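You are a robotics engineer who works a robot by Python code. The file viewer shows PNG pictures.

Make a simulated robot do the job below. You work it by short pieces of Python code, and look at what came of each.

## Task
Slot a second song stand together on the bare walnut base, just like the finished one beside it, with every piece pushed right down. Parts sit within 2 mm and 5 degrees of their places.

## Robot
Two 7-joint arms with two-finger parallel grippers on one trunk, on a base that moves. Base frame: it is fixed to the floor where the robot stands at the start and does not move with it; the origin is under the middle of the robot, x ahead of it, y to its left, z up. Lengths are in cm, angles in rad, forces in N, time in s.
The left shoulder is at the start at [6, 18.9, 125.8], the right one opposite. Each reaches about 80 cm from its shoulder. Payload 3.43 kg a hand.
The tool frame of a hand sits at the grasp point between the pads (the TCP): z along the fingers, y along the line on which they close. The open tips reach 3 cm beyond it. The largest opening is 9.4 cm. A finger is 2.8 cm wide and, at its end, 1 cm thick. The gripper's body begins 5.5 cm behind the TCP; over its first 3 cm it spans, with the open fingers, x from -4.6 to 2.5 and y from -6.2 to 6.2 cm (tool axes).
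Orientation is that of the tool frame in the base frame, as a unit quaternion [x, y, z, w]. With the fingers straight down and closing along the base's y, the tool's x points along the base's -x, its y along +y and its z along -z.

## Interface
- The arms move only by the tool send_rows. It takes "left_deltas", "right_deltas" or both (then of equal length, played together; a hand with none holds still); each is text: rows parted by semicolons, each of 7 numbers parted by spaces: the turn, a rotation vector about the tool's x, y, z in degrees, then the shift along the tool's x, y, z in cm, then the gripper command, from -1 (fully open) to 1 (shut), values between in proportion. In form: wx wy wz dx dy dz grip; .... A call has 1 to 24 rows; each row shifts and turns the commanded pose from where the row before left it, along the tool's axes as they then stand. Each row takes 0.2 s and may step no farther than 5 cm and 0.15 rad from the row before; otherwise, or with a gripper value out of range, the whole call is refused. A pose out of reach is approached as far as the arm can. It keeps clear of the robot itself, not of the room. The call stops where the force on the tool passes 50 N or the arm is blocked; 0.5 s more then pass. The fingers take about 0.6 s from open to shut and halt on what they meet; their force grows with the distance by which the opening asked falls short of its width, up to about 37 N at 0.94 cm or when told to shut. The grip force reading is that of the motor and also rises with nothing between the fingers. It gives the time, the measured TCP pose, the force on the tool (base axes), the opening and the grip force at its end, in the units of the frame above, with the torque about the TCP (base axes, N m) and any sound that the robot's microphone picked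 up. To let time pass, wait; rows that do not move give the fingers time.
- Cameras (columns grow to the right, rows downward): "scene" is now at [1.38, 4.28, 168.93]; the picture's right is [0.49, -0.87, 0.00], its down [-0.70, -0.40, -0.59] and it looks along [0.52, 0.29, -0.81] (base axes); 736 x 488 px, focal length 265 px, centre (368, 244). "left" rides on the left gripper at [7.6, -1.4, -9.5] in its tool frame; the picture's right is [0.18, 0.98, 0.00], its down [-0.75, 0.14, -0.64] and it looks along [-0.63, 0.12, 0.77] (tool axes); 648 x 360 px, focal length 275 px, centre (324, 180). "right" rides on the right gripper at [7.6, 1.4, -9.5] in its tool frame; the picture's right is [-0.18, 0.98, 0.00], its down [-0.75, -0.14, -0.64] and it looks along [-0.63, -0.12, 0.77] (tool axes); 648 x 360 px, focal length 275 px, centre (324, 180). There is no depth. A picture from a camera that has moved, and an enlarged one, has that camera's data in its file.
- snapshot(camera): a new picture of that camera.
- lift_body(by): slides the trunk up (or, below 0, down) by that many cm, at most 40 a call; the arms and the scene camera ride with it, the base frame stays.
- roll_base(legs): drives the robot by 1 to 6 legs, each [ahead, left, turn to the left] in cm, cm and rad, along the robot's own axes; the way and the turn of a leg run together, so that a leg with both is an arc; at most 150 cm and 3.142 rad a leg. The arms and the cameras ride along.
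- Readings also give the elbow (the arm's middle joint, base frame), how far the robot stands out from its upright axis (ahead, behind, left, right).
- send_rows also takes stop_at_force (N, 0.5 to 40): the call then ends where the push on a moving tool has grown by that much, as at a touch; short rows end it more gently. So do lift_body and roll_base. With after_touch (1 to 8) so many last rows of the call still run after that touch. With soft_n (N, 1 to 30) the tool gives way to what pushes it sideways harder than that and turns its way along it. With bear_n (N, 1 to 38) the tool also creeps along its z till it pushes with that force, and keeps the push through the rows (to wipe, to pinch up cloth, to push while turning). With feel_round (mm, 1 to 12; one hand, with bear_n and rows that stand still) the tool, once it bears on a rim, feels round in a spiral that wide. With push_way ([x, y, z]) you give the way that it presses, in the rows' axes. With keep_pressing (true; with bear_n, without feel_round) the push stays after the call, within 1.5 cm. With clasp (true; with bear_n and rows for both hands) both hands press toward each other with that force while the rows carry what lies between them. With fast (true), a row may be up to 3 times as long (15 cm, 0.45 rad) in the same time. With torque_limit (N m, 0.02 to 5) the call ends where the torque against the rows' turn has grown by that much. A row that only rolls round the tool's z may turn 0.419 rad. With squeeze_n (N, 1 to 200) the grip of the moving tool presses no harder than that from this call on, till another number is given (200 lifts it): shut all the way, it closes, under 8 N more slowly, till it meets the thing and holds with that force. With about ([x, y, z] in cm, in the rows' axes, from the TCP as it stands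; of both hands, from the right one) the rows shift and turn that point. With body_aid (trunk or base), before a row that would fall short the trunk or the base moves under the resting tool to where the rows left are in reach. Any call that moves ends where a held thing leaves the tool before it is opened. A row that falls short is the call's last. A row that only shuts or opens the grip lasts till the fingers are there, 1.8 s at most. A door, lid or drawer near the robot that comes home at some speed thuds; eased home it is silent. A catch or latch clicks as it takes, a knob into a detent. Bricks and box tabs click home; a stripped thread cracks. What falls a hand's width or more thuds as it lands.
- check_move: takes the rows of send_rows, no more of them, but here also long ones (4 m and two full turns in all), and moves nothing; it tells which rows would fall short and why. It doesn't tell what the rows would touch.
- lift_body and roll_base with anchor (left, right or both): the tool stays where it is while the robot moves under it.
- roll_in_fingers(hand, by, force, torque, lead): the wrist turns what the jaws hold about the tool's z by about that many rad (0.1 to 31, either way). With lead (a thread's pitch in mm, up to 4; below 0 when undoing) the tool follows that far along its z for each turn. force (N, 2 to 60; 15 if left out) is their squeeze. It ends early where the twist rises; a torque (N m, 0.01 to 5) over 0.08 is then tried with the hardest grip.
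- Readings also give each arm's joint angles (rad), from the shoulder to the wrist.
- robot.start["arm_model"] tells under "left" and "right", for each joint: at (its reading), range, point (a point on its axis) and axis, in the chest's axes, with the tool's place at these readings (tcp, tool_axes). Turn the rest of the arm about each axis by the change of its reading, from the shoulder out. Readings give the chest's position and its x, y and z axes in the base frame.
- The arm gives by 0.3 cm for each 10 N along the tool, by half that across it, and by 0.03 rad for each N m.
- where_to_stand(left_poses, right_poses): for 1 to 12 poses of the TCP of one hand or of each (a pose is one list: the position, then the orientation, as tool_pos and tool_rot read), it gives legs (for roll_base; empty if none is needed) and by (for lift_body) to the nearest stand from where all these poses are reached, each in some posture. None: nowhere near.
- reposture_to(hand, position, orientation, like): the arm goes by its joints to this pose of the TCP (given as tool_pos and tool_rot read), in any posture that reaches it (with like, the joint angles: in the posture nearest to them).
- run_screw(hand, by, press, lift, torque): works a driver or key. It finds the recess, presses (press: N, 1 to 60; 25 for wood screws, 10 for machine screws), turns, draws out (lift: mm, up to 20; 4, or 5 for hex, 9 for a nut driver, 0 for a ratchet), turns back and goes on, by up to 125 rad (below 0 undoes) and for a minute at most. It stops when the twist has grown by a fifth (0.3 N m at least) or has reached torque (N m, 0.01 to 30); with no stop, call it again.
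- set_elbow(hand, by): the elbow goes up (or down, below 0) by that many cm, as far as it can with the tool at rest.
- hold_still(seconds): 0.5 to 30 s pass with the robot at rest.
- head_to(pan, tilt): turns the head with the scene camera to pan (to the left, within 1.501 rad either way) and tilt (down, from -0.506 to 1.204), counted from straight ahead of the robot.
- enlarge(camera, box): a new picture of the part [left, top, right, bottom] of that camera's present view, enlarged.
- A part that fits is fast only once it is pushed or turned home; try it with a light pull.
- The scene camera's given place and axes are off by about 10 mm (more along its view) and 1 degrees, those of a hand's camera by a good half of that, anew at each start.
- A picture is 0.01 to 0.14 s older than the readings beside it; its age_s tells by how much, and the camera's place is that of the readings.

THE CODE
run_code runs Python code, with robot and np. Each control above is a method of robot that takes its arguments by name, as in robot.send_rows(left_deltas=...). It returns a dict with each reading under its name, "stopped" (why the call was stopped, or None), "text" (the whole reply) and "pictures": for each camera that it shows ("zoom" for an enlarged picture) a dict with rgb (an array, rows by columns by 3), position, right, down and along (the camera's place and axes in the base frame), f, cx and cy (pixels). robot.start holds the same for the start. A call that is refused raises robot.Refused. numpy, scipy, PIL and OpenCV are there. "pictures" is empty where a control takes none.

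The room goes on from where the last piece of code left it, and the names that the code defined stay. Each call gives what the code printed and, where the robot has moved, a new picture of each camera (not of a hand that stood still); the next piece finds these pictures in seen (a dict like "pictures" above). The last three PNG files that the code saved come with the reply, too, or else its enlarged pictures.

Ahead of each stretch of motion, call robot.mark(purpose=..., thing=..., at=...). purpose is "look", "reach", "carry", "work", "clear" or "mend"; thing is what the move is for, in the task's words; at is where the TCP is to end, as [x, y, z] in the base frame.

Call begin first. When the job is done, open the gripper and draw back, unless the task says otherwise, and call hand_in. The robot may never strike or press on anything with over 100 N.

Request:
begin()

```text
The code runs in /workdir/runs/start0.
clock: 0.0
left_tool_pos: [37.79, 41.57, 107.36]
left_tool_rot: [-0.001, 1.0, -0.001, -0.001]
left_ft_force: [-0.6, 0.4, -0.2]
left_torque: [-0.01, -0.03, 0.0]
left_grip_width: 9.41
left_gripper_force: 0.0
left_joint angles: [0.618, 0.168, 0.909, 1.335, 0.0, 0.73, -0.618]
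left_elbow: [20.74, 29.78, 145.9]
right_tool_pos: [34.9, 3.68, 112.93]
right_tool_rot: [0.0, 1.0, 0.0, -0.001]
right_ft_force: [0.1, -0.5, -1.0]
right_torque: [0.05, 0.0, -0.01]
right_grip_width: 9.41
right_gripper_force: 0.1
right_joint angles: [-0.661, 0.311, 0.271, 1.869, 0.0, 0.691, 0.661]
right_elbow: [19.15, -8.7, 152.23]
trunk travel left (down, up): [-83.0, 16.0]
robot x, y, heading: [0.04, 0.24, -0.003]
stands out: [43.3, 25.8, 47.8, 27.9]
chest position: [0.15, 0.25, 125.76]
chest axes: [[1.0, 0.0, -0.0012], [0.0, 1.0, -0.0012], [0.0012, 0.0012, 1.0]]
head pan, tilt: [0.515, 0.934]
at 0 s; pictures: scene, right, left
```

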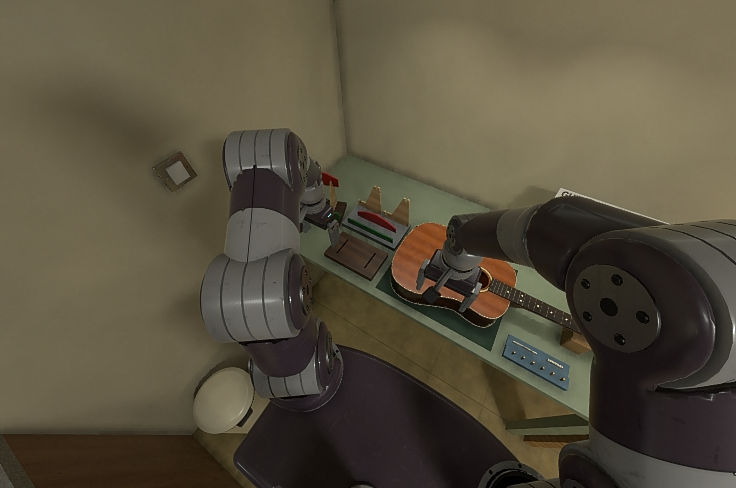

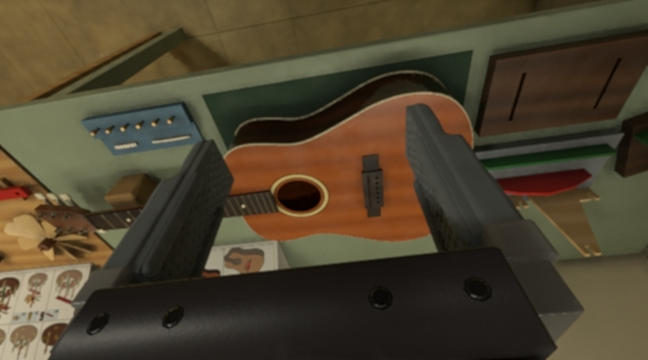

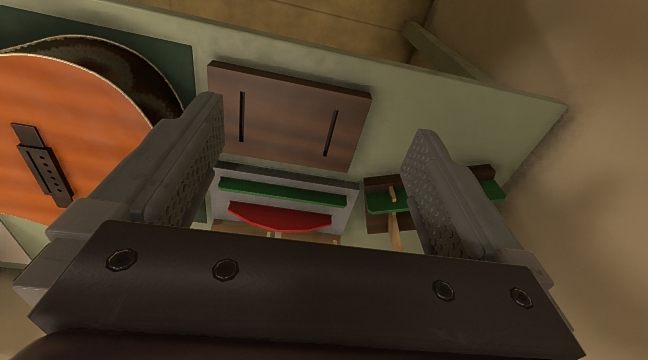

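```python
import numpy as np, json
from PIL import Image
s=robot.start
print(s.keys())
for k,v in s['pictures'].items():
    print(k,{a:(b if a!='rgb' else b.shape) for a,b in v.items()})
print(s['arm_model'])
r=robot.enlarge(camera='scene',box=[300,160,440,290])
print(r['text'])
z=r['pictures']['zoom']; print({a:(b if a!='rgb' else b.shape) for a,b in z.items()})
Z0=z
r=robot.enlarge(camera='left',box=[190,40,390,250])
ZL0=r['pictures']['zoom']
r=robot.enlarge(camera='right',box=[450,20,648,270])
ZR0=r['pictures']['zoom']
```

```text
dict_keys(['stopped', 'text', 'clock', 'left_tool_pos', 'left_tool_rot', 'left_ft_force', 'left_torque', 'left_grip_width', 'left_gripper_force', 'left_joint angles', 'left_elbow', 'right_tool_pos', 'right_tool_rot', 'right_ft_force', 'right_torque', 'right_grip_width', 'right_gripper_force', 'right_joint angles', 'right_elbow', 'trunk travel left (down, up)', 'robot x, y, heading', 'stands out', 'chest position', 'chest axes', 'head pan, tilt', 'pictures', 'arm_model'])
scene {'position': array([  1.38,   4.28, 168.93]), 'right': array([ 4.928e-01, -8.702e-01,  5.000e-04]), 'down': array([-0.7004, -0.397 , -0.5931]), 'along': array([ 0.5163,  0.2919, -0.8051]), 'f': 265.3, 'cx': 368.0, 'cy': 244.0, 'age_s': 0.022, 'rgb': (488, 736, 3)}
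right {'position': array([ 27.1 ,   5.24, 122.52]), 'right': array([ 0.1836,  0.983 , -0.0018]), 'down': array([ 0.7542, -0.1397,  0.6416]), 'along': array([ 0.6305, -0.1192, -0.7671]), 'f': 275.0, 'cx': 324.0, 'cy': 180.0, 'age_s': 0.03, 'rgb': (360, 648, 3)}
left {'position': array([ 30.16,  40.2 , 116.87]), 'right': array([-1.836e-01,  9.830e-01, -7.000e-04]), 'down': array([0.7554, 0.1415, 0.6398]), 'along': array([ 0.629 ,  0.117 , -0.7685]), 'f': 275.0, 'cx': 324.0, 'cy': 180.0, 'age_s': 0.045, 'rgb': (360, 648, 3)}
{'left': {'at': [0.61802, 0.16755, 0.90984, 1.33465, -0.00017, 0.7292, -0.61785], 'range': [[-2.25147, 2.25147], [-0.31416, 2.70526], [-0.45379, 1.65806], [0.03491, 2.56563], [-2.86234, 2.86234], [-2.00713, 0.95993], [-3.00197, 3.00197]], 'point': [[5.86, 18.74, -9.93], [5.85, 18.73, 0.07], [7.99, 20.24, 15.73], [20.72, 29.29, 20.22], [27.53, 34.13, 16.09], [37.54, 41.25, 2.4], [37.55, 41.26, -4.6]], 'axis': [[-0.0012, -0.0012, 1.0], [-0.5794, 0.815, 0.0003], [-0.5794, 0.815, 0.0003], [-0.5794, 0.815, 0.0003], [-0.5441, -0.3871, 0.7444], [-0.5793, 0.8151, 0.0005], [-0.0013, -0.0015, 1.0]], 'slides': [False, False, False, False, False, False, False], 'tcp': [37.57, 41.28, -18.1], 'tool_axes': [[-1.0, 0.0, -0.0013], [0.0, 1.0, 0.0015], [0.0013, 0.0015, -1.0]]}, 'right': {'at': [-0.66078, 0.31015, 0.27088, 1.86977, 0.00017, 0.69063, 0.66078], 'range': [[-2.25147, 2.25147], [-0.31416, 2.70526], [-0.45379, 1.65806], [0.03491, 2.56563], [-2.86234, 2.86234], [-2.00713, 0.95993], [-3.00197, 3.00197]], 'point': [[5.86, -19.03, -9.98], [5.85, -19.04, 0.02], [9.66, -16.08, 15.15], [18.81, -8.97, 26.54], [25.28, -3.94, 22.09], [34.55, 3.27, 7.94], [34.56, 3.28, 0.94]], 'axis': [[0.0012, 0.0012, -1.0], [-0.6138, 0.7895, 0.0003], [-0.6138, 0.7895, 0.0003], [-0.6138,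 0.7895, 0.0003], [0.504, 0.3921, -0.7696], [-0.6137, 0.7896, 0.0003], [0.0013, 0.0014, -1.0]], 'slides': [False, False, False, False, False, False, False], 'tcp': [34.58, 3.3, -12.56], 'tool_axes': [[-1.0, 0.0, -0.0013], [0.0, 1.0, 0.0014], [0.0013, 0.0014, -1.0]]}}
3.75 times; it has an f, cx and cy of its own
{'position': array([  1.38,   4.28, 168.93]), 'right': array([ 4.928e-01, -8.702e-01,  5.000e-04]), 'down': array([-0.7004, -0.397 , -0.5931]), 'along': array([ 0.5163,  0.2919, -0.8051]), 'f': 996.0, 'cx': 360.5, 'cy': 315.3, 'age_s': 0.022, 'rgb': (488, 736, 3)}
at 0 s; pictures: 002_zoom.png, 003_zoom.png, 004_zoom.png
```

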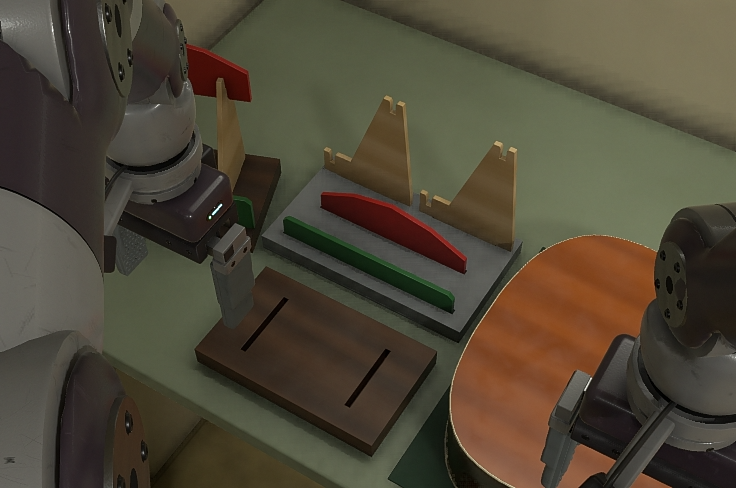

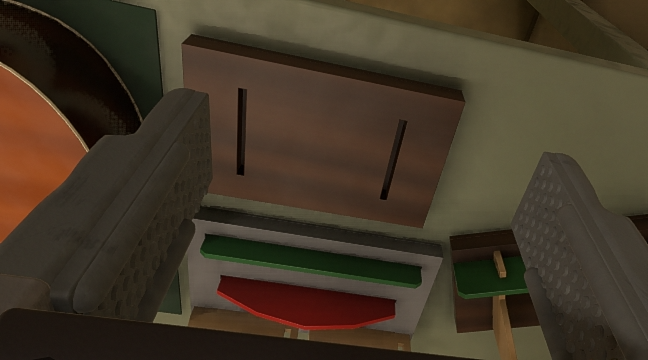

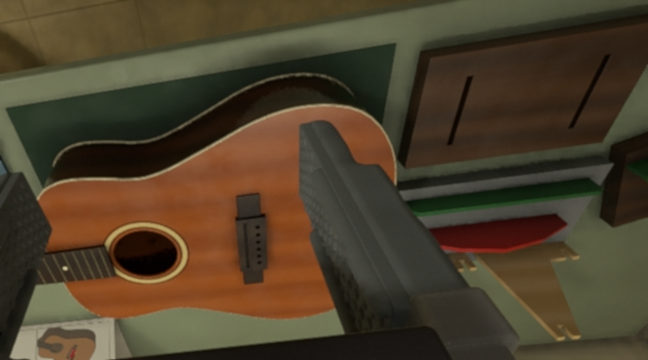

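```python
import cv2
def zoom(cam,box,name=None):
    r=robot.enlarge(camera=cam,box=box)
    z=r['pictures']['zoom']
    if name: Image.fromarray(z['rgb']).save(name)
    return z
def info(z): return {a:(b if a!='rgb' else b.shape) for a,b in z.items()}
def big(z,name,k=2,gain=1.0):
    im=cv2.resize(z['rgb'],None,fx=k,fy=k,interpolation=cv2.INTER_CUBIC)
    im=np.clip(255*(im/255.)**(1/gain),0,255).astype(np.uint8)
    Image.fromarray(im).save(name)
S1=zoom('scene',[330,175,420,245]); big(S1,'a.png',2,1.3)
S2=zoom('scene',[315,222,405,285]); big(S2,'b.png',2,1.3)
S3=zoom('scene',[295,165,385,235]); big(S3,'c.png',2,1.3)
for z in (S1,S2,S3): print(info(z))
```

```text
{'position': array([  1.38,   4.28, 168.93]), 'right': array([ 4.928e-01, -8.702e-01,  5.000e-04]), 'down': array([-0.7004, -0.397 , -0.5931]), 'along': array([ 0.5163,  0.2919, -0.8051]), 'f': 1849.7, 'cx': 319.2, 'cy': 481.0, 'age_s': 0.022, 'rgb': (488, 736, 3)}
{'position': array([  1.38,   4.28, 168.93]), 'right': array([ 4.928e-01, -8.702e-01,  5.000e-04]), 'down': array([-0.7004, -0.397 , -0.5931]), 'along': array([ 0.5163,  0.2919, -0.8051]), 'f': 2055.2, 'cx': 430.0, 'cy': 170.4, 'age_s': 0.022, 'rgb': (488, 736, 3)}
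{'position': array([  1.38,   4.28, 168.93]), 'right': array([ 4.928e-01, -8.702e-01,  5.000e-04]), 'down': array([-0.7004, -0.397 , -0.5931]), 'along': array([ 0.5163,  0.2919, -0.8051]), 'f': 1849.7, 'cx': 563.2, 'cy': 550.7, 'age_s': 0.022, 'rgb': (488, 736, 3)}
at 0 s; pictures: a.png, b.png, c.png
```

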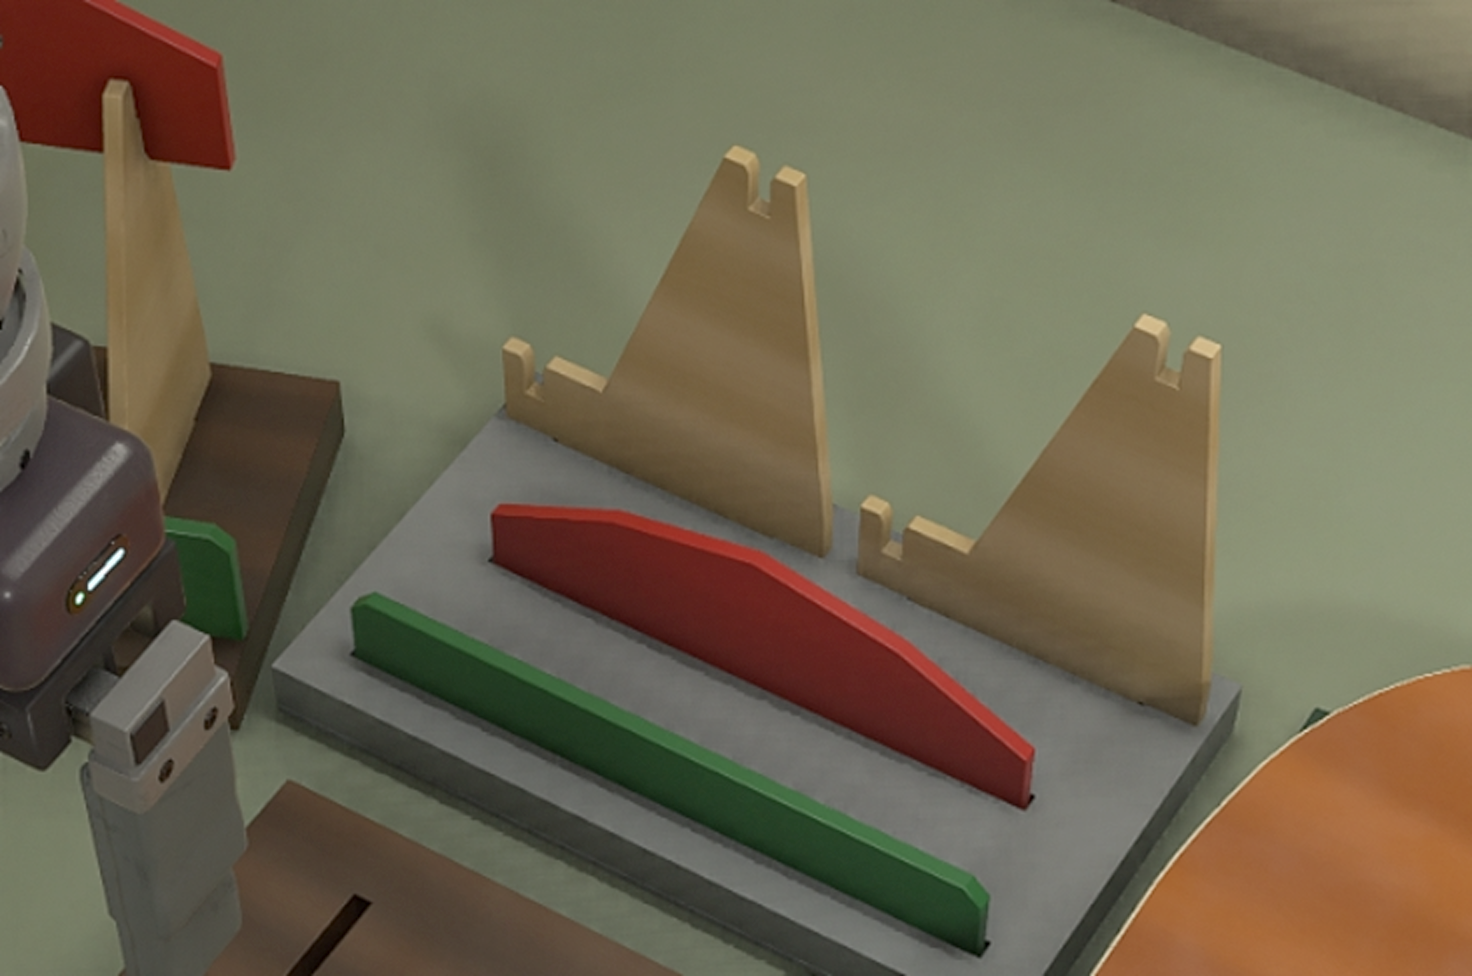

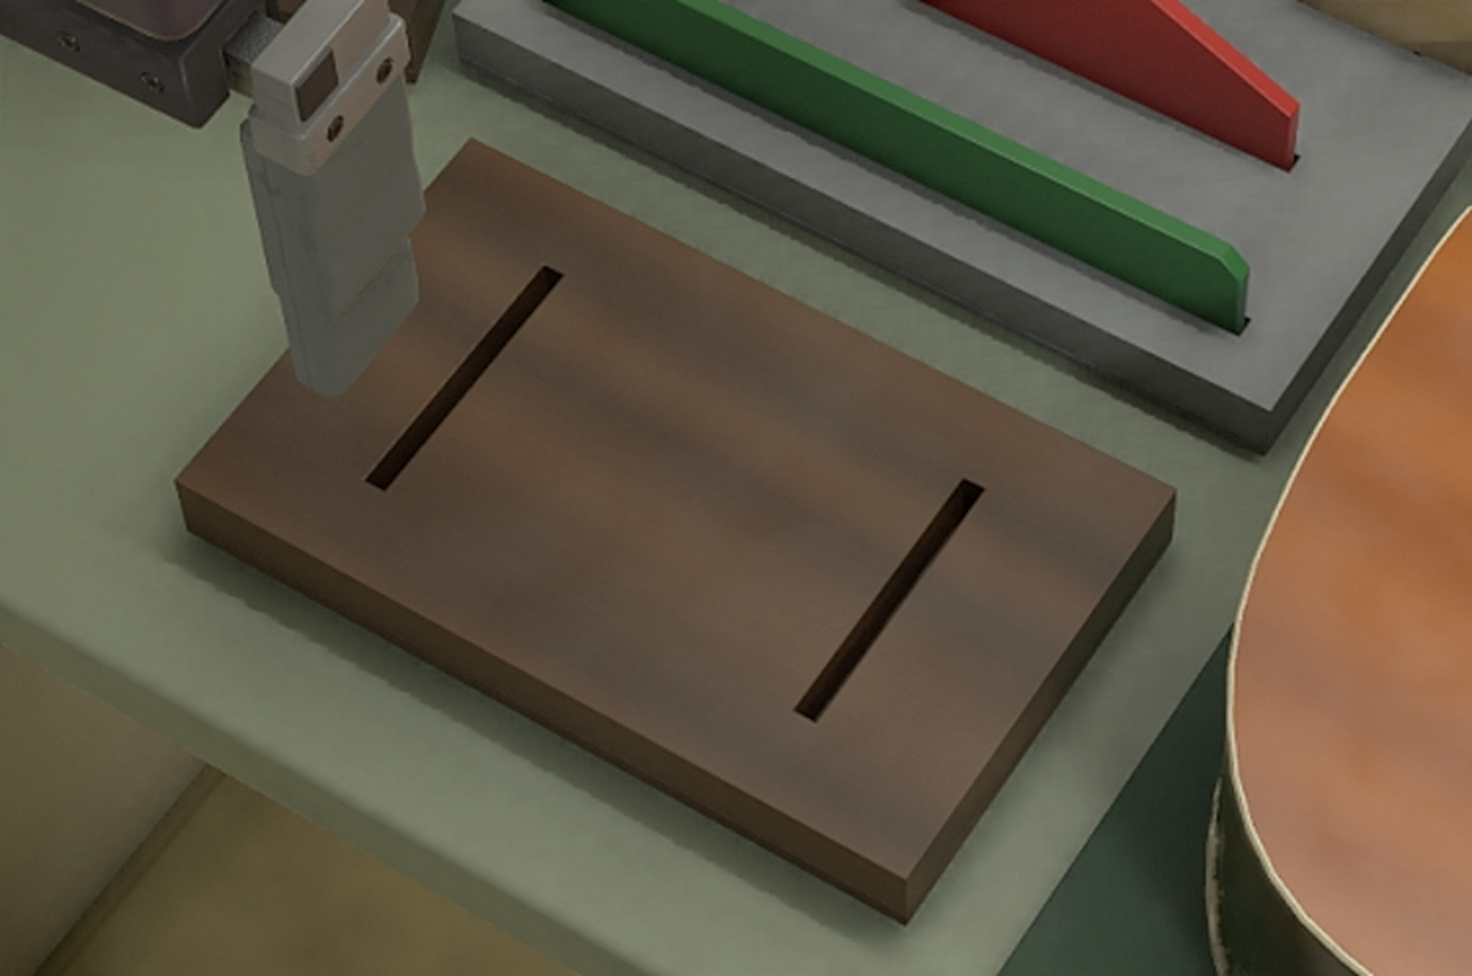

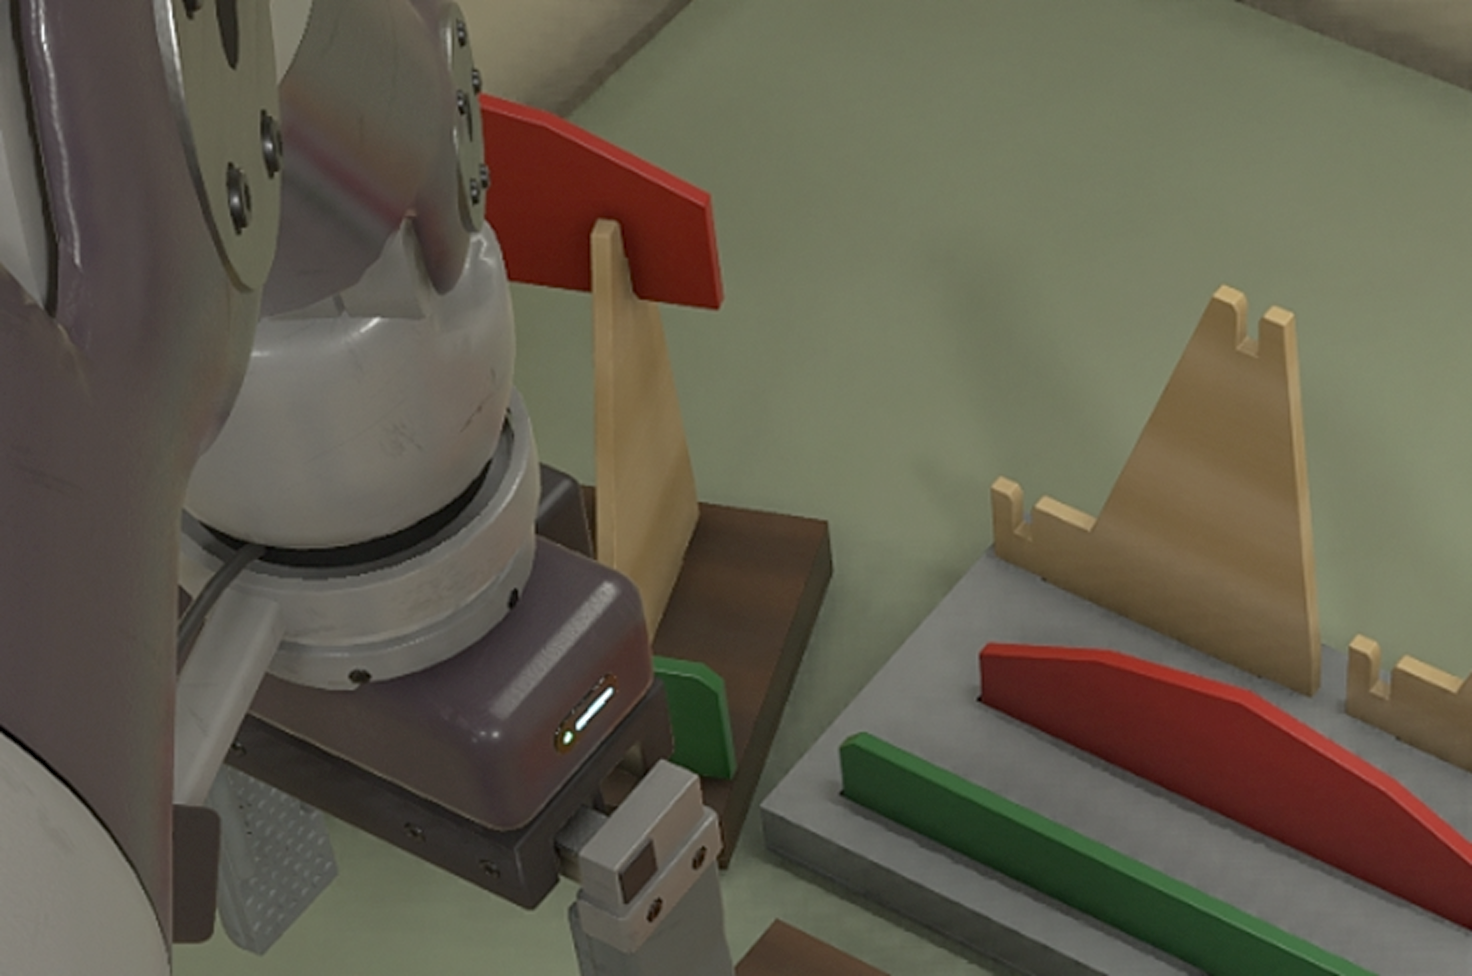

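```python
L1=zoom('left',[195,55,385,180]); big(L1,'a.png',2,1.5)
L2=zoom('left',[200,150,370,245]); big(L2,'b.png',2,1.5)
L3=zoom('left',[350,150,520,245]); big(L3,'c.png',2,1.5)
for z in (L1,L2,L3): print(info(z))
```

```text
{'position': array([ 30.16,  40.2 , 116.87]), 'right': array([-1.836e-01,  9.830e-01, -7.000e-04]), 'down': array([0.7554, 0.1415, 0.6398]), 'along': array([ 0.629 ,  0.117 , -0.7685]), 'f': 792.1, 'cx': 421.9, 'cy': 360.0, 'age_s': 0.045, 'rgb': (360, 648, 3)}
{'position': array([ 30.16,  40.2 , 116.87]), 'right': array([-1.836e-01,  9.830e-01, -7.000e-04]), 'down': array([0.7554, 0.1415, 0.6398]), 'along': array([ 0.629 ,  0.117 , -0.7685]), 'f': 1042.2, 'cx': 471.8, 'cy': 113.7, 'age_s': 0.045, 'rgb': (360, 648, 3)}
{'position': array([ 30.16,  40.2 , 116.87]), 'right': array([-1.836e-01,  9.830e-01, -7.000e-04]), 'down': array([0.7554, 0.1415, 0.6398]), 'along': array([ 0.629 ,  0.117 , -0.7685]), 'f': 1042.2, 'cx': -96.6, 'cy': 113.7, 'age_s': 0.045, 'rgb': (360, 648, 3)}
at 0 s; pictures: a.png, b.png, c.png
```

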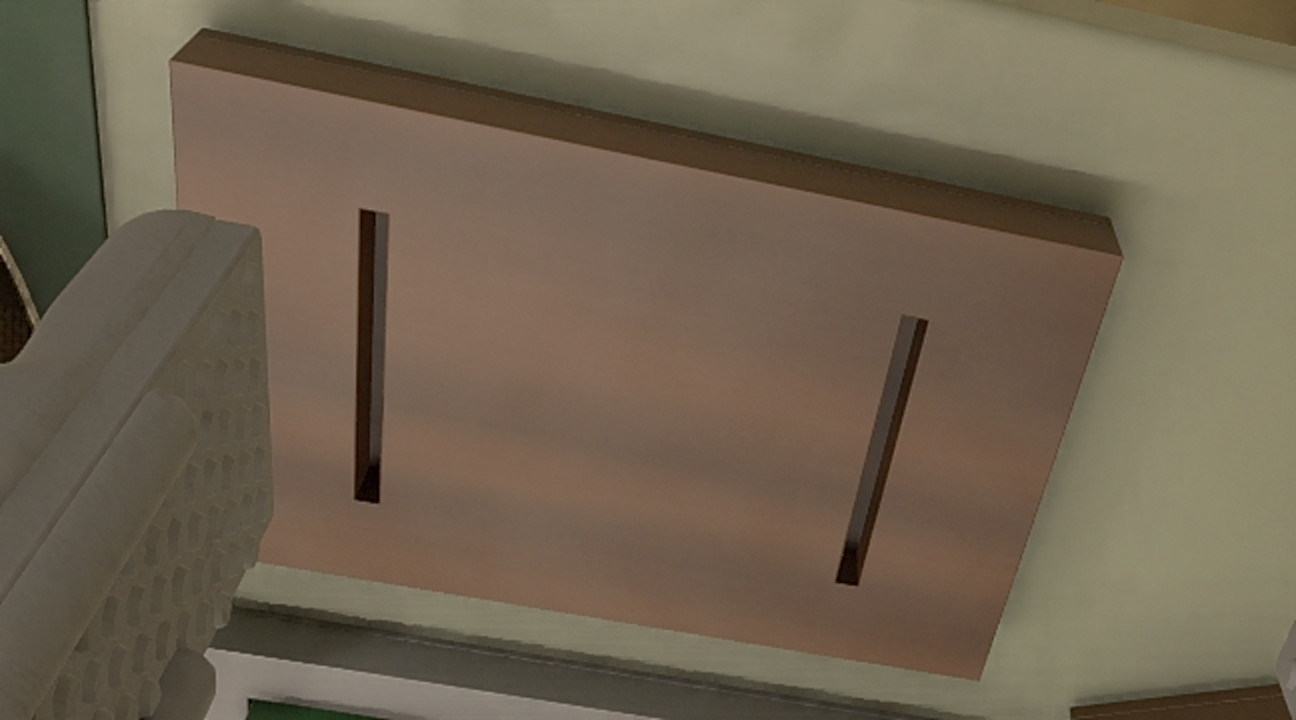

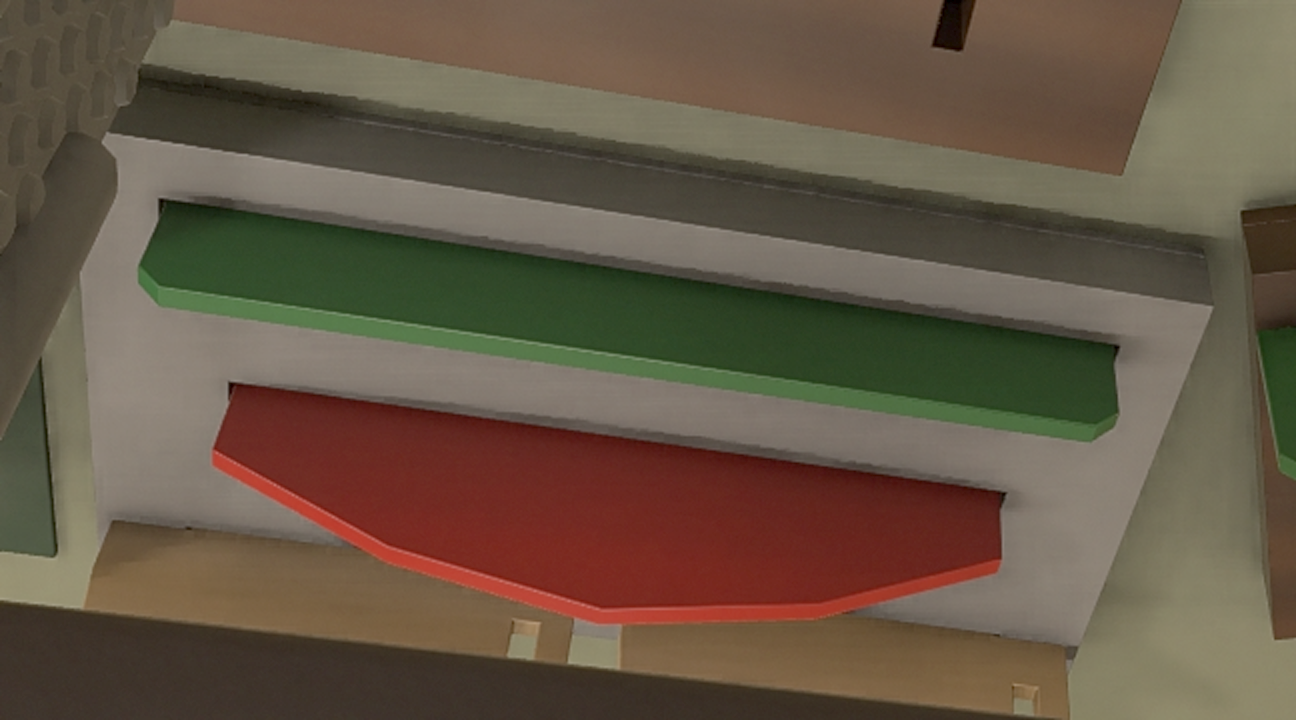

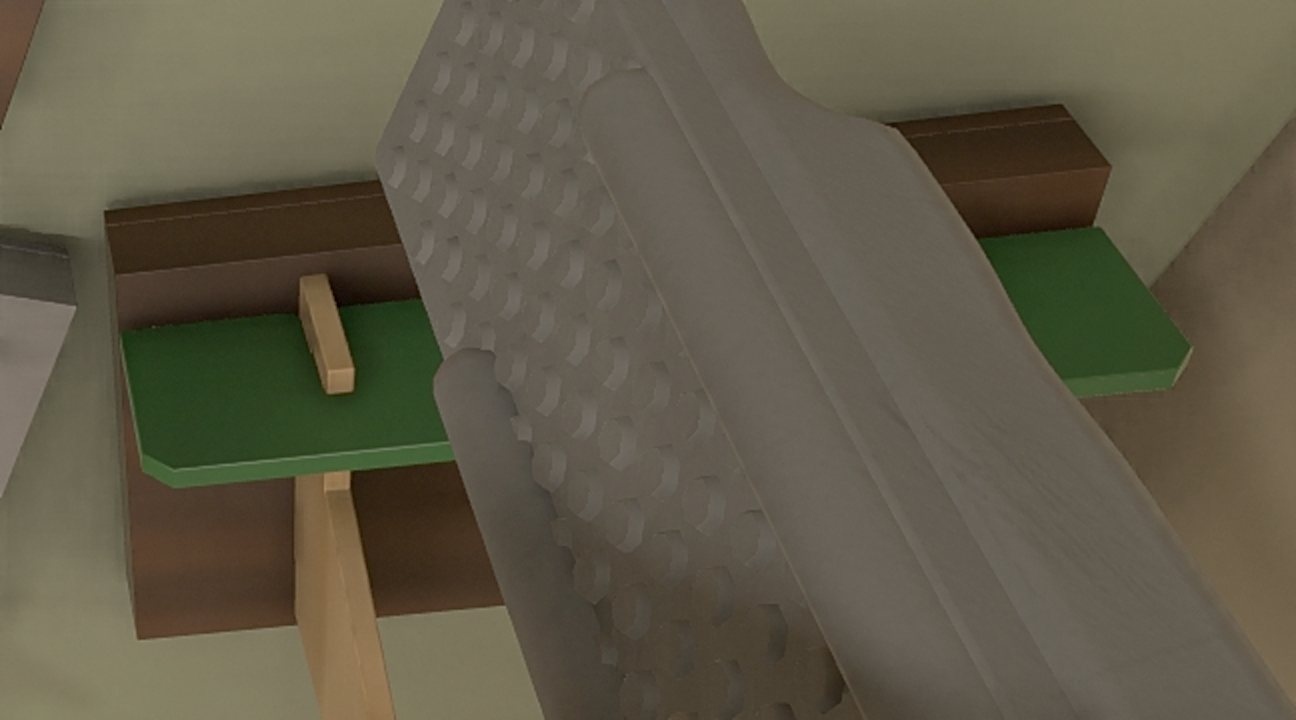

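```python
R1=zoom('right',[468,25,648,145]); big(R1,'a.png',2,1.5)
R2=zoom('right',[468,125,648,265]); big(R2,'b.png',2,1.5)
for z in (R1,R2): print(info(z))
```

```text
{'position': array([ 27.1 ,   5.24, 122.52]), 'right': array([ 0.1836,  0.983 , -0.0018]), 'down': array([ 0.7542, -0.1397,  0.6416]), 'along': array([ 0.6305, -0.1192, -0.7671]), 'f': 825.1, 'cx': -324.0, 'cy': 465.0, 'age_s': 0.03, 'rgb': (360, 648, 3)}
{'position': array([ 27.1 ,   5.24, 122.52]), 'right': array([ 0.1836,  0.983 , -0.0018]), 'down': array([ 0.7542, -0.1397,  0.6416]), 'along': array([ 0.6305, -0.1192, -0.7671]), 'f': 707.2, 'cx': -185.1, 'cy': 141.4, 'age_s': 0.03, 'rgb': (360, 648, 3)}
at 0 s; pictures: a.png, b.png
```

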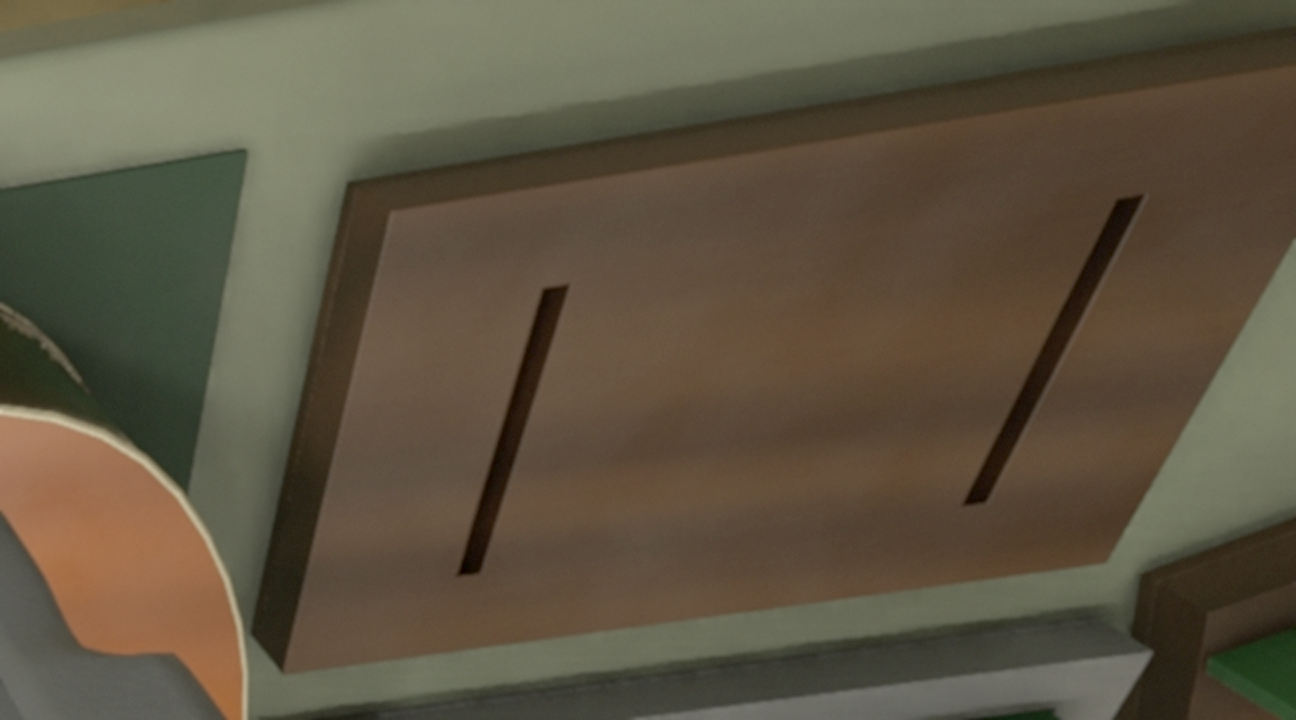

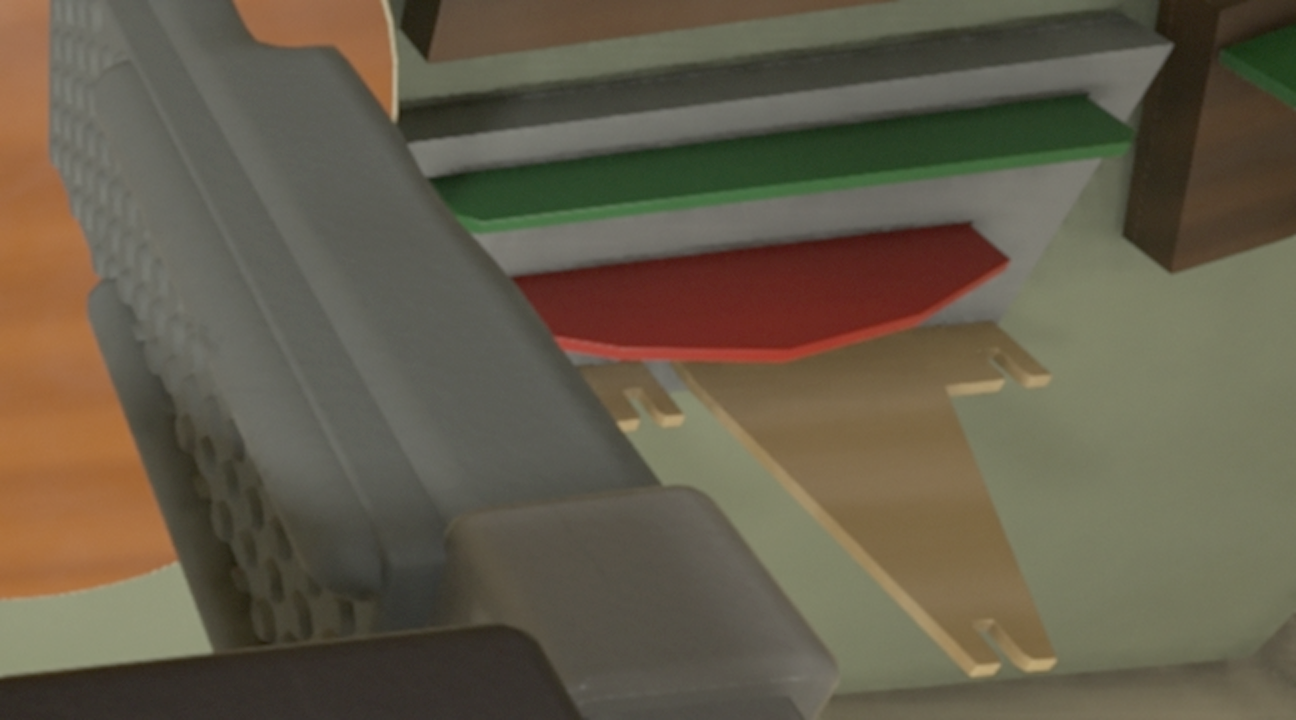

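```python
from scipy.spatial.transform import Rotation as Rot
from scipy.optimize import least_squares
np.set_printoptions(precision=3,suppress=True,linewidth=160)
def ray(z,u,v,k=2):
    d=z['along']+z['right']*(u/k-z['cx'])/z['f']+z['down']*(v/k-z['cy'])/z['f']
    return np.array(z['position']),d/np.linalg.norm(d)
def tri(rs):
    A=np.zeros((3,3));b=np.zeros(3)
    for o,d in rs:
        M=np.eye(3)-np.outer(d,d);A+=M;b+=M@o
    p=np.linalg.solve(A,b)
    return p,[np.linalg.norm(np.cross(p-o,d)) for o,d in rs]
for z in (S1,S2,S3): z['cam']='scene'
for z in (L1,L2,L3): z['cam']='left'
for z in (R1,R2): z['cam']='right'
OBS={
'B_nl':[(S2,176,481),(L1,1123,257)],
'B_nr':[(S2,907,878),(L1,170,60),(R1,390,211)],
'B_fl':[(S2,471,138),(L1,980,680),(R1,1108,561)],
'B_fr':[(S2,1176,491),(R1,283,672)],
'Bb_nl':[(S2,187,530),(L1,1109,217)],
'Bb_nr':[(S2,906,925),(L1,203,28),(R1,348,184)],
'SL_nl':[(S2,365,481),(L1,928,320),(R1,1144,195)],
'SL_nr':[(S2,385,491),(L1,901,315),(R1,1116,199)],
'SL_fl':[(S2,545,265),(L1,858,586),(R1,986,503)],
'SL_fr':[(S2,564,274),(L1,835,582),(R1,962,506)],
'SR_nl':[(S2,794,711),(L1,389,213),(R1,569,285)],
'SR_nr':[(S2,816,722),(L1,359,208),(R1,542,289)],
'SR_fl':[(S2,964,479),(L1,380,503),(R1,480,573)],
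'SR_fr':[(S2,985,489),(L1,354,499),(R1,457,575)],
'K_nl':[(S1,272,665),(L2,1213,306),(R2,1172,44)],
'G_l0':[(S1,354,655),(L2,1114,346),(R2,1088,96)],
'G_r0':[(S1,981,955),(L2,165,199)],
'G_lt':[(S1,366,599),(L2,1097,427)],
'G_rt':[(S1,967,884),(L2,159,288),(R2,478,221)],
'R_l0':[(S1,493,561),(L2,1000,492),(R2,970,224)],
'R_r0':[(S1,1026,808),(L2,235,383)],
'R_top':[(S1,755,560),(L2,599,609),(R2,788,350)],
'R_lt':[(S1,491,514),(L2,1001,560),(R2,1008,258)],
'R_rt':[(S1,1028,759),(L2,213,451)],
'A_toe0':[(S1,507,416),(L2,1066,646),(R2,998,323)],
'A_toe1':[(S1,502,346),(R2,1051,374)],
'A_knee':[(S1,604,391),(R2,947,388)],
'A_topf':[(S1,725,155),(R2,1056,659)],
'A_topb':[(S1,797,186),(R2,973,668)],
}
for n,o in OBS.items():
    p,e=tri([ray(*a) for a in o]); print(n,p,np.array(e))
```

```text
B_nl [44.617 49.384 81.14 ] [0.405 0.405]
B_nr [44.007 27.481 80.706] [0.427 0.169 0.27 ]
B_fl [57.882 49.24  80.636] [0.801 0.265 0.543]
B_fr [56.085 26.335 82.487] [0.488 0.488]
Bb_nl [44.429 49.221 79.25 ] [0.405 0.405]
Bb_nr [43.995 27.49  78.423] [0.418 0.178 0.252]
SL_nl [46.982 45.243 80.853] [0.569 0.249 0.337]
SL_nr [46.934 44.568 80.927] [0.566 0.238 0.345]
SL_fl [55.246 45.105 80.646] [0.71  0.258 0.458]
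SL_fr [55.192 44.453 80.706] [0.713 0.255 0.463]
SR_nl [46.693 32.238 80.702] [0.47  0.204 0.276]
SR_nr [46.654 31.57  80.77 ] [0.462 0.189 0.283]
SR_fl [54.904 32.017 80.585] [0.594 0.185 0.42 ]
SR_fr [54.833 31.358 80.665] [0.601 0.17  0.441]
K_nl [61.801 52.464 80.102] [0.88  0.28  0.604]
G_l0 [63.437 50.437 80.186] [0.842 0.287 0.565]
G_r0 [64.09  27.904 78.936] [0.289 0.289]
G_lt [66.347 50.992 80.05 ] [0.322 0.322]
G_rt [63.115 28.816 82.741] [0.737 0.126 0.626]
R_l0 [69.16  48.835 79.984] [0.906 0.262 0.663]
R_r0 [70.154 29.283 78.662] [0.25 0.25]
R_top [69.017 39.241 85.365] [0.854 0.171 0.717]
R_lt [69.326 48.889 81.999] [0.876 0.151 0.732]
R_rt [70.058 29.389 81.119] [0.236 0.236]
A_toe0 [74.854 51.848 80.053] [1.024 0.278 0.772]
A_toe1 [74.815 51.677 83.33 ] [0.889 0.889]
A_knee [74.383 47.588 83.722] [0.859 0.859]
A_topf [75.078 43.776 94.91 ] [0.762 0.762]
A_topb [75.071 41.315 94.875] [0.695 0.695]
at 0 s; pictures: none, as the robot has not moved
```

```python
def camRT(z,c):
    R=np.array([z['right'],z['down'],z['along']]).T
    U,_,Vt=np.linalg.svd(R);R=U@Vt
    return R@Rot.from_rotvec(c[3:6]).as_matrix(), np.array(z['position'])+R@c[:3]
def proj(z,P,c,k=2):
    R,t=camRT(z,c); q=(np.atleast_2d(P)-t)@R
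    return np.c_[z['cx']+z['f']*q[:,0]/q[:,2], z['cy']+z['f']*q[:,1]/q[:,2]]*k
OBS.pop('G_lt',None)
names=list(OBS); cams=['scene','left','right']
P0=np.array([tri([ray(*a) for a in OBS[n]])[0] for n in names])
def res(x):
    C={c:x[6*i:6*i+6] for i,c in enumerate(cams)}
    P=dict(zip(names,x[18:].reshape(-1,3)))
    r=[]
    for n in names:
        for z,u,v in OBS[n]:
            r+=list((proj(z,P[n],C[z['cam']])[0]-[u,v])/2.0)
    r+=list(C['scene'][:3]/[.6,.6,1.0])+list(C['scene'][3:]/0.01)
    for c in ('left','right'): r+=list(C[c][:3]/[.33,.33,.5])+list(C[c][3:]/0.006)
    top=[n for n in names if n[:2] in('B_','SL','SR')]
    zs=np.array([P[n][2] for n in top]); r+=list((zs-zs.mean())/0.03)
    top=['K_nl','G_l0','G_r0','R_l0','R_r0','A_toe0']
    zs=np.array([P[n][2] for n in top]); r+=list((zs-zs.mean())/0.1)
    return np.array(r)
sol=least_squares(res,np.r_[np.zeros(18),P0.ravel()],loss='soft_l1')
x=sol.x; print(sol.cost)
CAL={c:x[6*i:6*i+6] for i,c in enumerate(cams)}
cov=np.linalg.inv(sol.jac.T@sol.jac); sd=np.sqrt(np.diag(cov))
for i,c in enumerate(cams): print(c,CAL[c][:3],np.degrees(CAL[c][3:]))
PT=dict(zip(names,x[18:].reshape(-1,3)))
for i,n in enumerate(names): print(n,PT[n],sd[18+3*i:21+3*i],[np.round(proj(z,PT[n],CAL[z['cam']])[0]-[u,v],1) for z,u,v in OBS[n]])
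```

```text
15.079159124451934
scene [ 0.882 -0.338  0.916] [-0.419 -0.865 -0.491]
left [ 0.117 -0.013  0.135] [-0.062  0.032  0.072]
right [-0.073 -0.097 -0.497] [-0.422 -0.364  0.078]
B_nl [44.602 49.856 80.286] [0.482 0.503 0.716] [array([-0.6, -0.7]), array([-0.7, -0.3])]
B_nr [44.062 27.68  80.287] [0.463 0.303 0.715] [array([-0.3,  0.5]), array([-0.2, -0.1]), array([0.3, 0.9])]
B_fl [57.888 49.542 80.284] [0.629 0.516 0.717] [array([-1. ,  0.6]), array([-0.9, -0.3]), array([0.4, 1.6])]
B_fr [57.327 27.316 80.287] [0.607 0.323 0.716] [array([ 0.5, -0.2]), array([ 0.3, -0.4])]
Bb_nl [44.509 49.787 78.125] [0.505 0.517 0.813] [array([ 0.1, -0. ]), array([ 0. , -0.1])]
Bb_nr [44.065 27.691 77.945] [0.47  0.308 0.747] [array([ 0.1, -1. ]), array([-0. , -0.1]), array([-0.4, -0.9])]
SL_nl [47.064 45.6   80.286] [0.502 0.456 0.716] [array([ 0.1, -0.3]), array([-0.3,  0.1]), array([ 0.1, -0.3])]
SL_nr [47.043 44.955 80.295] [0.501 0.449 0.716] [array([0.2, 0.5]), array([ 1.4, -0. ]), array([-0.7,  0.1])]
SL_fl [55.263 45.39  80.283] [0.592 0.465 0.717] [array([-0.3,  0.1]), array([-1. ,  0.2]), array([0.6, 0.1])]
SL_fr [55.242 44.765 80.289] [0.591 0.458 0.717] [array([-0.2,  0.9]), array([0.2, 0.4]), array([-0. ,  0.4])]
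SR_nl [46.744 32.467 80.285] [0.489 0.333 0.716] [array([ 0. , -0.9]), array([-0.5,  0.4]), array([-0.1, -1.3])]
SR_nr [46.731 31.807 80.294] [0.488 0.329 0.716] [array([ 0.5, -0.2]), array([1. , 0.1]), array([-0.7, -0.7])]
SR_fl [54.926 32.246 80.285] [0.577 0.345 0.716] [array([ 0.2, -1. ]), array([-0.5, -0.2]), array([ 0.2, -0.8])]
SR_fr [54.897 31.603 80.294] [0.577 0.341 0.717] [array([ 0.3, -0. ]), array([ 1.1, -0.7]), array([-0.5,  0.2])]
K_nl [61.775 52.761 79.783] [0.691 0.57  0.748] [array([-0.1,  1.4]), array([-0.1,  0.3]), array([0.6, 1.2])]
G_l0 [63.421 50.741 79.852] [0.708 0.546 0.747] [array([0.2, 0. ]), array([0.5, 0.5]), array([-0.7, -1.1])]
G_r0 [62.964 28.351 79.787] [0.679 0.345 0.746] [array([-0.6,  0.1]), array([-0.4,  0.4])]
G_rt [63.037 29.026 82.62 ] [0.667 0.342 0.704] [array([0.5, 2.5]), array([0.4, 0. ]), array([0.9, 2.2])]
R_l0 [69.008 49.057 79.823] [0.781 0.536 0.749] [array([0.1, 0.2]), array([0.1, 0.6]), array([-0.2, -0.8])]
R_r0 [68.624 29.733 79.782] [0.756 0.365 0.75 ] [array([-0.6, -0.9]), array([-0.7, -0.3])]
R_top [68.762 39.411 85.354] [0.741 0.421 0.671] [array([-0.6,  2.2]), array([0.3, 0.7]), array([-0.4,  1.3])]
R_lt [69.137 49.07  81.912] [0.777 0.531 0.726] [array([ 1.4, -0.2]), array([ 0.4, -2.3]), array([1. , 2.4])]
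R_rt [68.586 29.83  82.114] [0.748 0.361 0.725] [array([ 0. , -0.6]), array([-0.1, -0.5])]
A_toe0 [74.684 52.078 79.881] [0.872 0.585 0.755] [array([-1.4, -0.7]), array([0.1, 0.2]), array([-2.8, -1. ])]
A_toe1 [74.964 52.29  82.7  ] [0.877 0.607 0.748] [array([-0.5,  0.3]), array([-0.2,  0.7])]
A_knee [74.5   48.136 83.153] [0.862 0.555 0.74 ] [array([-0.3,  0.2]), array([-0.2,  0.4])]
A_topf [74.471 43.801 95.032] [0.813 0.484 0.585] [array([ 0.4, -0.2]), array([ 0.2, -0.4])]
A_topb [74.407 41.315 95.037] [0.82  0.479 0.604] [array([ 2.1, -0.7]), array([ 1.1, -2.4])]
at 0 s; pictures: none, as the robot has not moved
```

```python
def cray(z,u,v,k=2,c=None):
    R,t=camRT(z,CAL[z['cam']] if c is None else c)
    d=R@np.array([(u/k-z['cx'])/z['f'],(v/k-z['cy'])/z['f'],1]);return t,d/np.linalg.norm(d)
def onplane(z,u,v,p0,n,k=2):
    o,d=cray(z,u,v,k); n=np.array(n,float); return o+d*((np.array(p0)-o)@n)/(d@n)
nK=np.array([1,-0.0204,0]);p0=[74.66,52.08,80]
for n,(u,v) in dict(toe0=(507,416),toe1=(502,346),n1b=(527,396),n1c=(541,402),sh=(547,366),knee=(604,391),topf=(725,155),tf2=(745,162),nb1=(751,211),nb2=(769,218),tb2=(777,178),topb=(797,186),heel=(824,558),tabf=(554,439),tabb=(766,535),
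   Btoe0=(859,573),Btoe1=(861,504),Bknee=(969,554),Btopf=(1134,324),Btopb=(1213,358),Bheel=(1198,725),Btabf=(905,597),Btabb=(1141,704)).items():
    print(n,onplane(S1,u,v,p0,nK))
SC0=dict(robot.start['pictures']['scene'],cam='scene'); LC0=dict(robot.start['pictures']['left'],cam='left'); RC0=dict(robot.start['pictures']['right'],cam='right')
print('edge',onplane(S2,0,600,[0,0,78],[0,0,1]),onplane(S2,690,975,[0,0,78],[0,0,1]),onplane(LC0,567,105,[0,0,78],[0,0,1],1),onplane(SC0,348,153,[0,0,78],[0,0,1],1))
print('legs',onplane(LC0,405,25,[0,0,0],[0,0,1],1),onplane(SC0,506,427,[0,0,0],[0,0,1],1),onplane(RC0,185,32,[0,0,0],[0,0,1],1))
print('bin',onplane(SC0,222,400,[0,0,30],[0,0,1],1),onplane(SC0,252,405,[0,0,30],[0,0,1],1))
print('fin base',[onplane(L3,u,v,[0,0,80.29],[0,0,1]) for u,v in [(116,274),(1111,166),(138,639)]],onplane(S3,827,521,[0,0,80.29],[0,0,1]))
def Rdown(yaw): return Rot.from_euler('z',yaw,degrees=True)*Rot.from_quat([0,1,0,0])
def pose(p,yaw): return list(map(float,p))+list(Rdown(yaw).as_quat())
poses=[pose([74.8,42.8,92.5],-91),pose([74.8,42.8,103],-91),pose([74.5,30.5,92.5],-91),pose([54.5,45.1,93],-1.4),pose([54.2,31.9,93],-1.4),pose([63.5,39.5,83],-91),pose([69.1,39.4,83.5],-91),pose([45.5,38.8,85],-91),pose([54.7,38.5,98],-91),pose([54.7,38.5,104],-91)]
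print(robot.where_to_stand(left_poses=poses)['text'])
big(SC0,'a.png',2,1.5)
```

```text
toe0 [74.659 52.009 79.905]
toe1 [74.66  52.068 83.085]
n1b [74.641 51.173 81.275]
n1c [74.63  50.629 81.284]
sh [74.625 50.341 83.073]
knee [74.58  48.174 83.074]
topf [74.492 43.826 94.997]
tf2 [74.478 43.15  95.043]
nb1 [74.473 42.911 93.263]
nb2 [74.46  42.298 93.281]
tb2 [74.456 42.071 94.935]
topb [74.442 41.401 94.943]
heel [74.412 39.911 79.872]
tabf [74.621 50.17  79.807]
tabb [74.456 42.065 79.739]
Btoe0 [74.385 38.622 79.9  ]
Btoe1 [74.387 38.701 83.066]
Bknee [74.309 34.852 82.952]
Btopf [74.22  30.498 94.958]
Btopb [74.169 28.034 94.901]
Bheel [74.139 26.56  79.86 ]
Btabf [74.351 36.93  79.739]
Btabb [74.179 28.511 79.661]
edge [40.343 52.779 78.   ] [40.171 31.54  78.   ] [40.998 79.338 78.   ] [107.511  79.286  78.   ]
legs [45.763 74.282  0.   ] [ 41.837 -55.114   0.   ] [ 41.802 -55.465   0.   ]
bin [-19.912  68.535  30.   ] [-14.438  55.363  30.   ]
fin base [array([60.198, 53.235, 80.29 ]), array([53.077, 74.122, 80.29 ]), array([72.852, 57.479, 80.29 ])] [72.895 57.463 80.29 ]
legs: [[30.0, 0.0, 0.0]]
by: 0.0
at 0 s; pictures: scene, a.png
```

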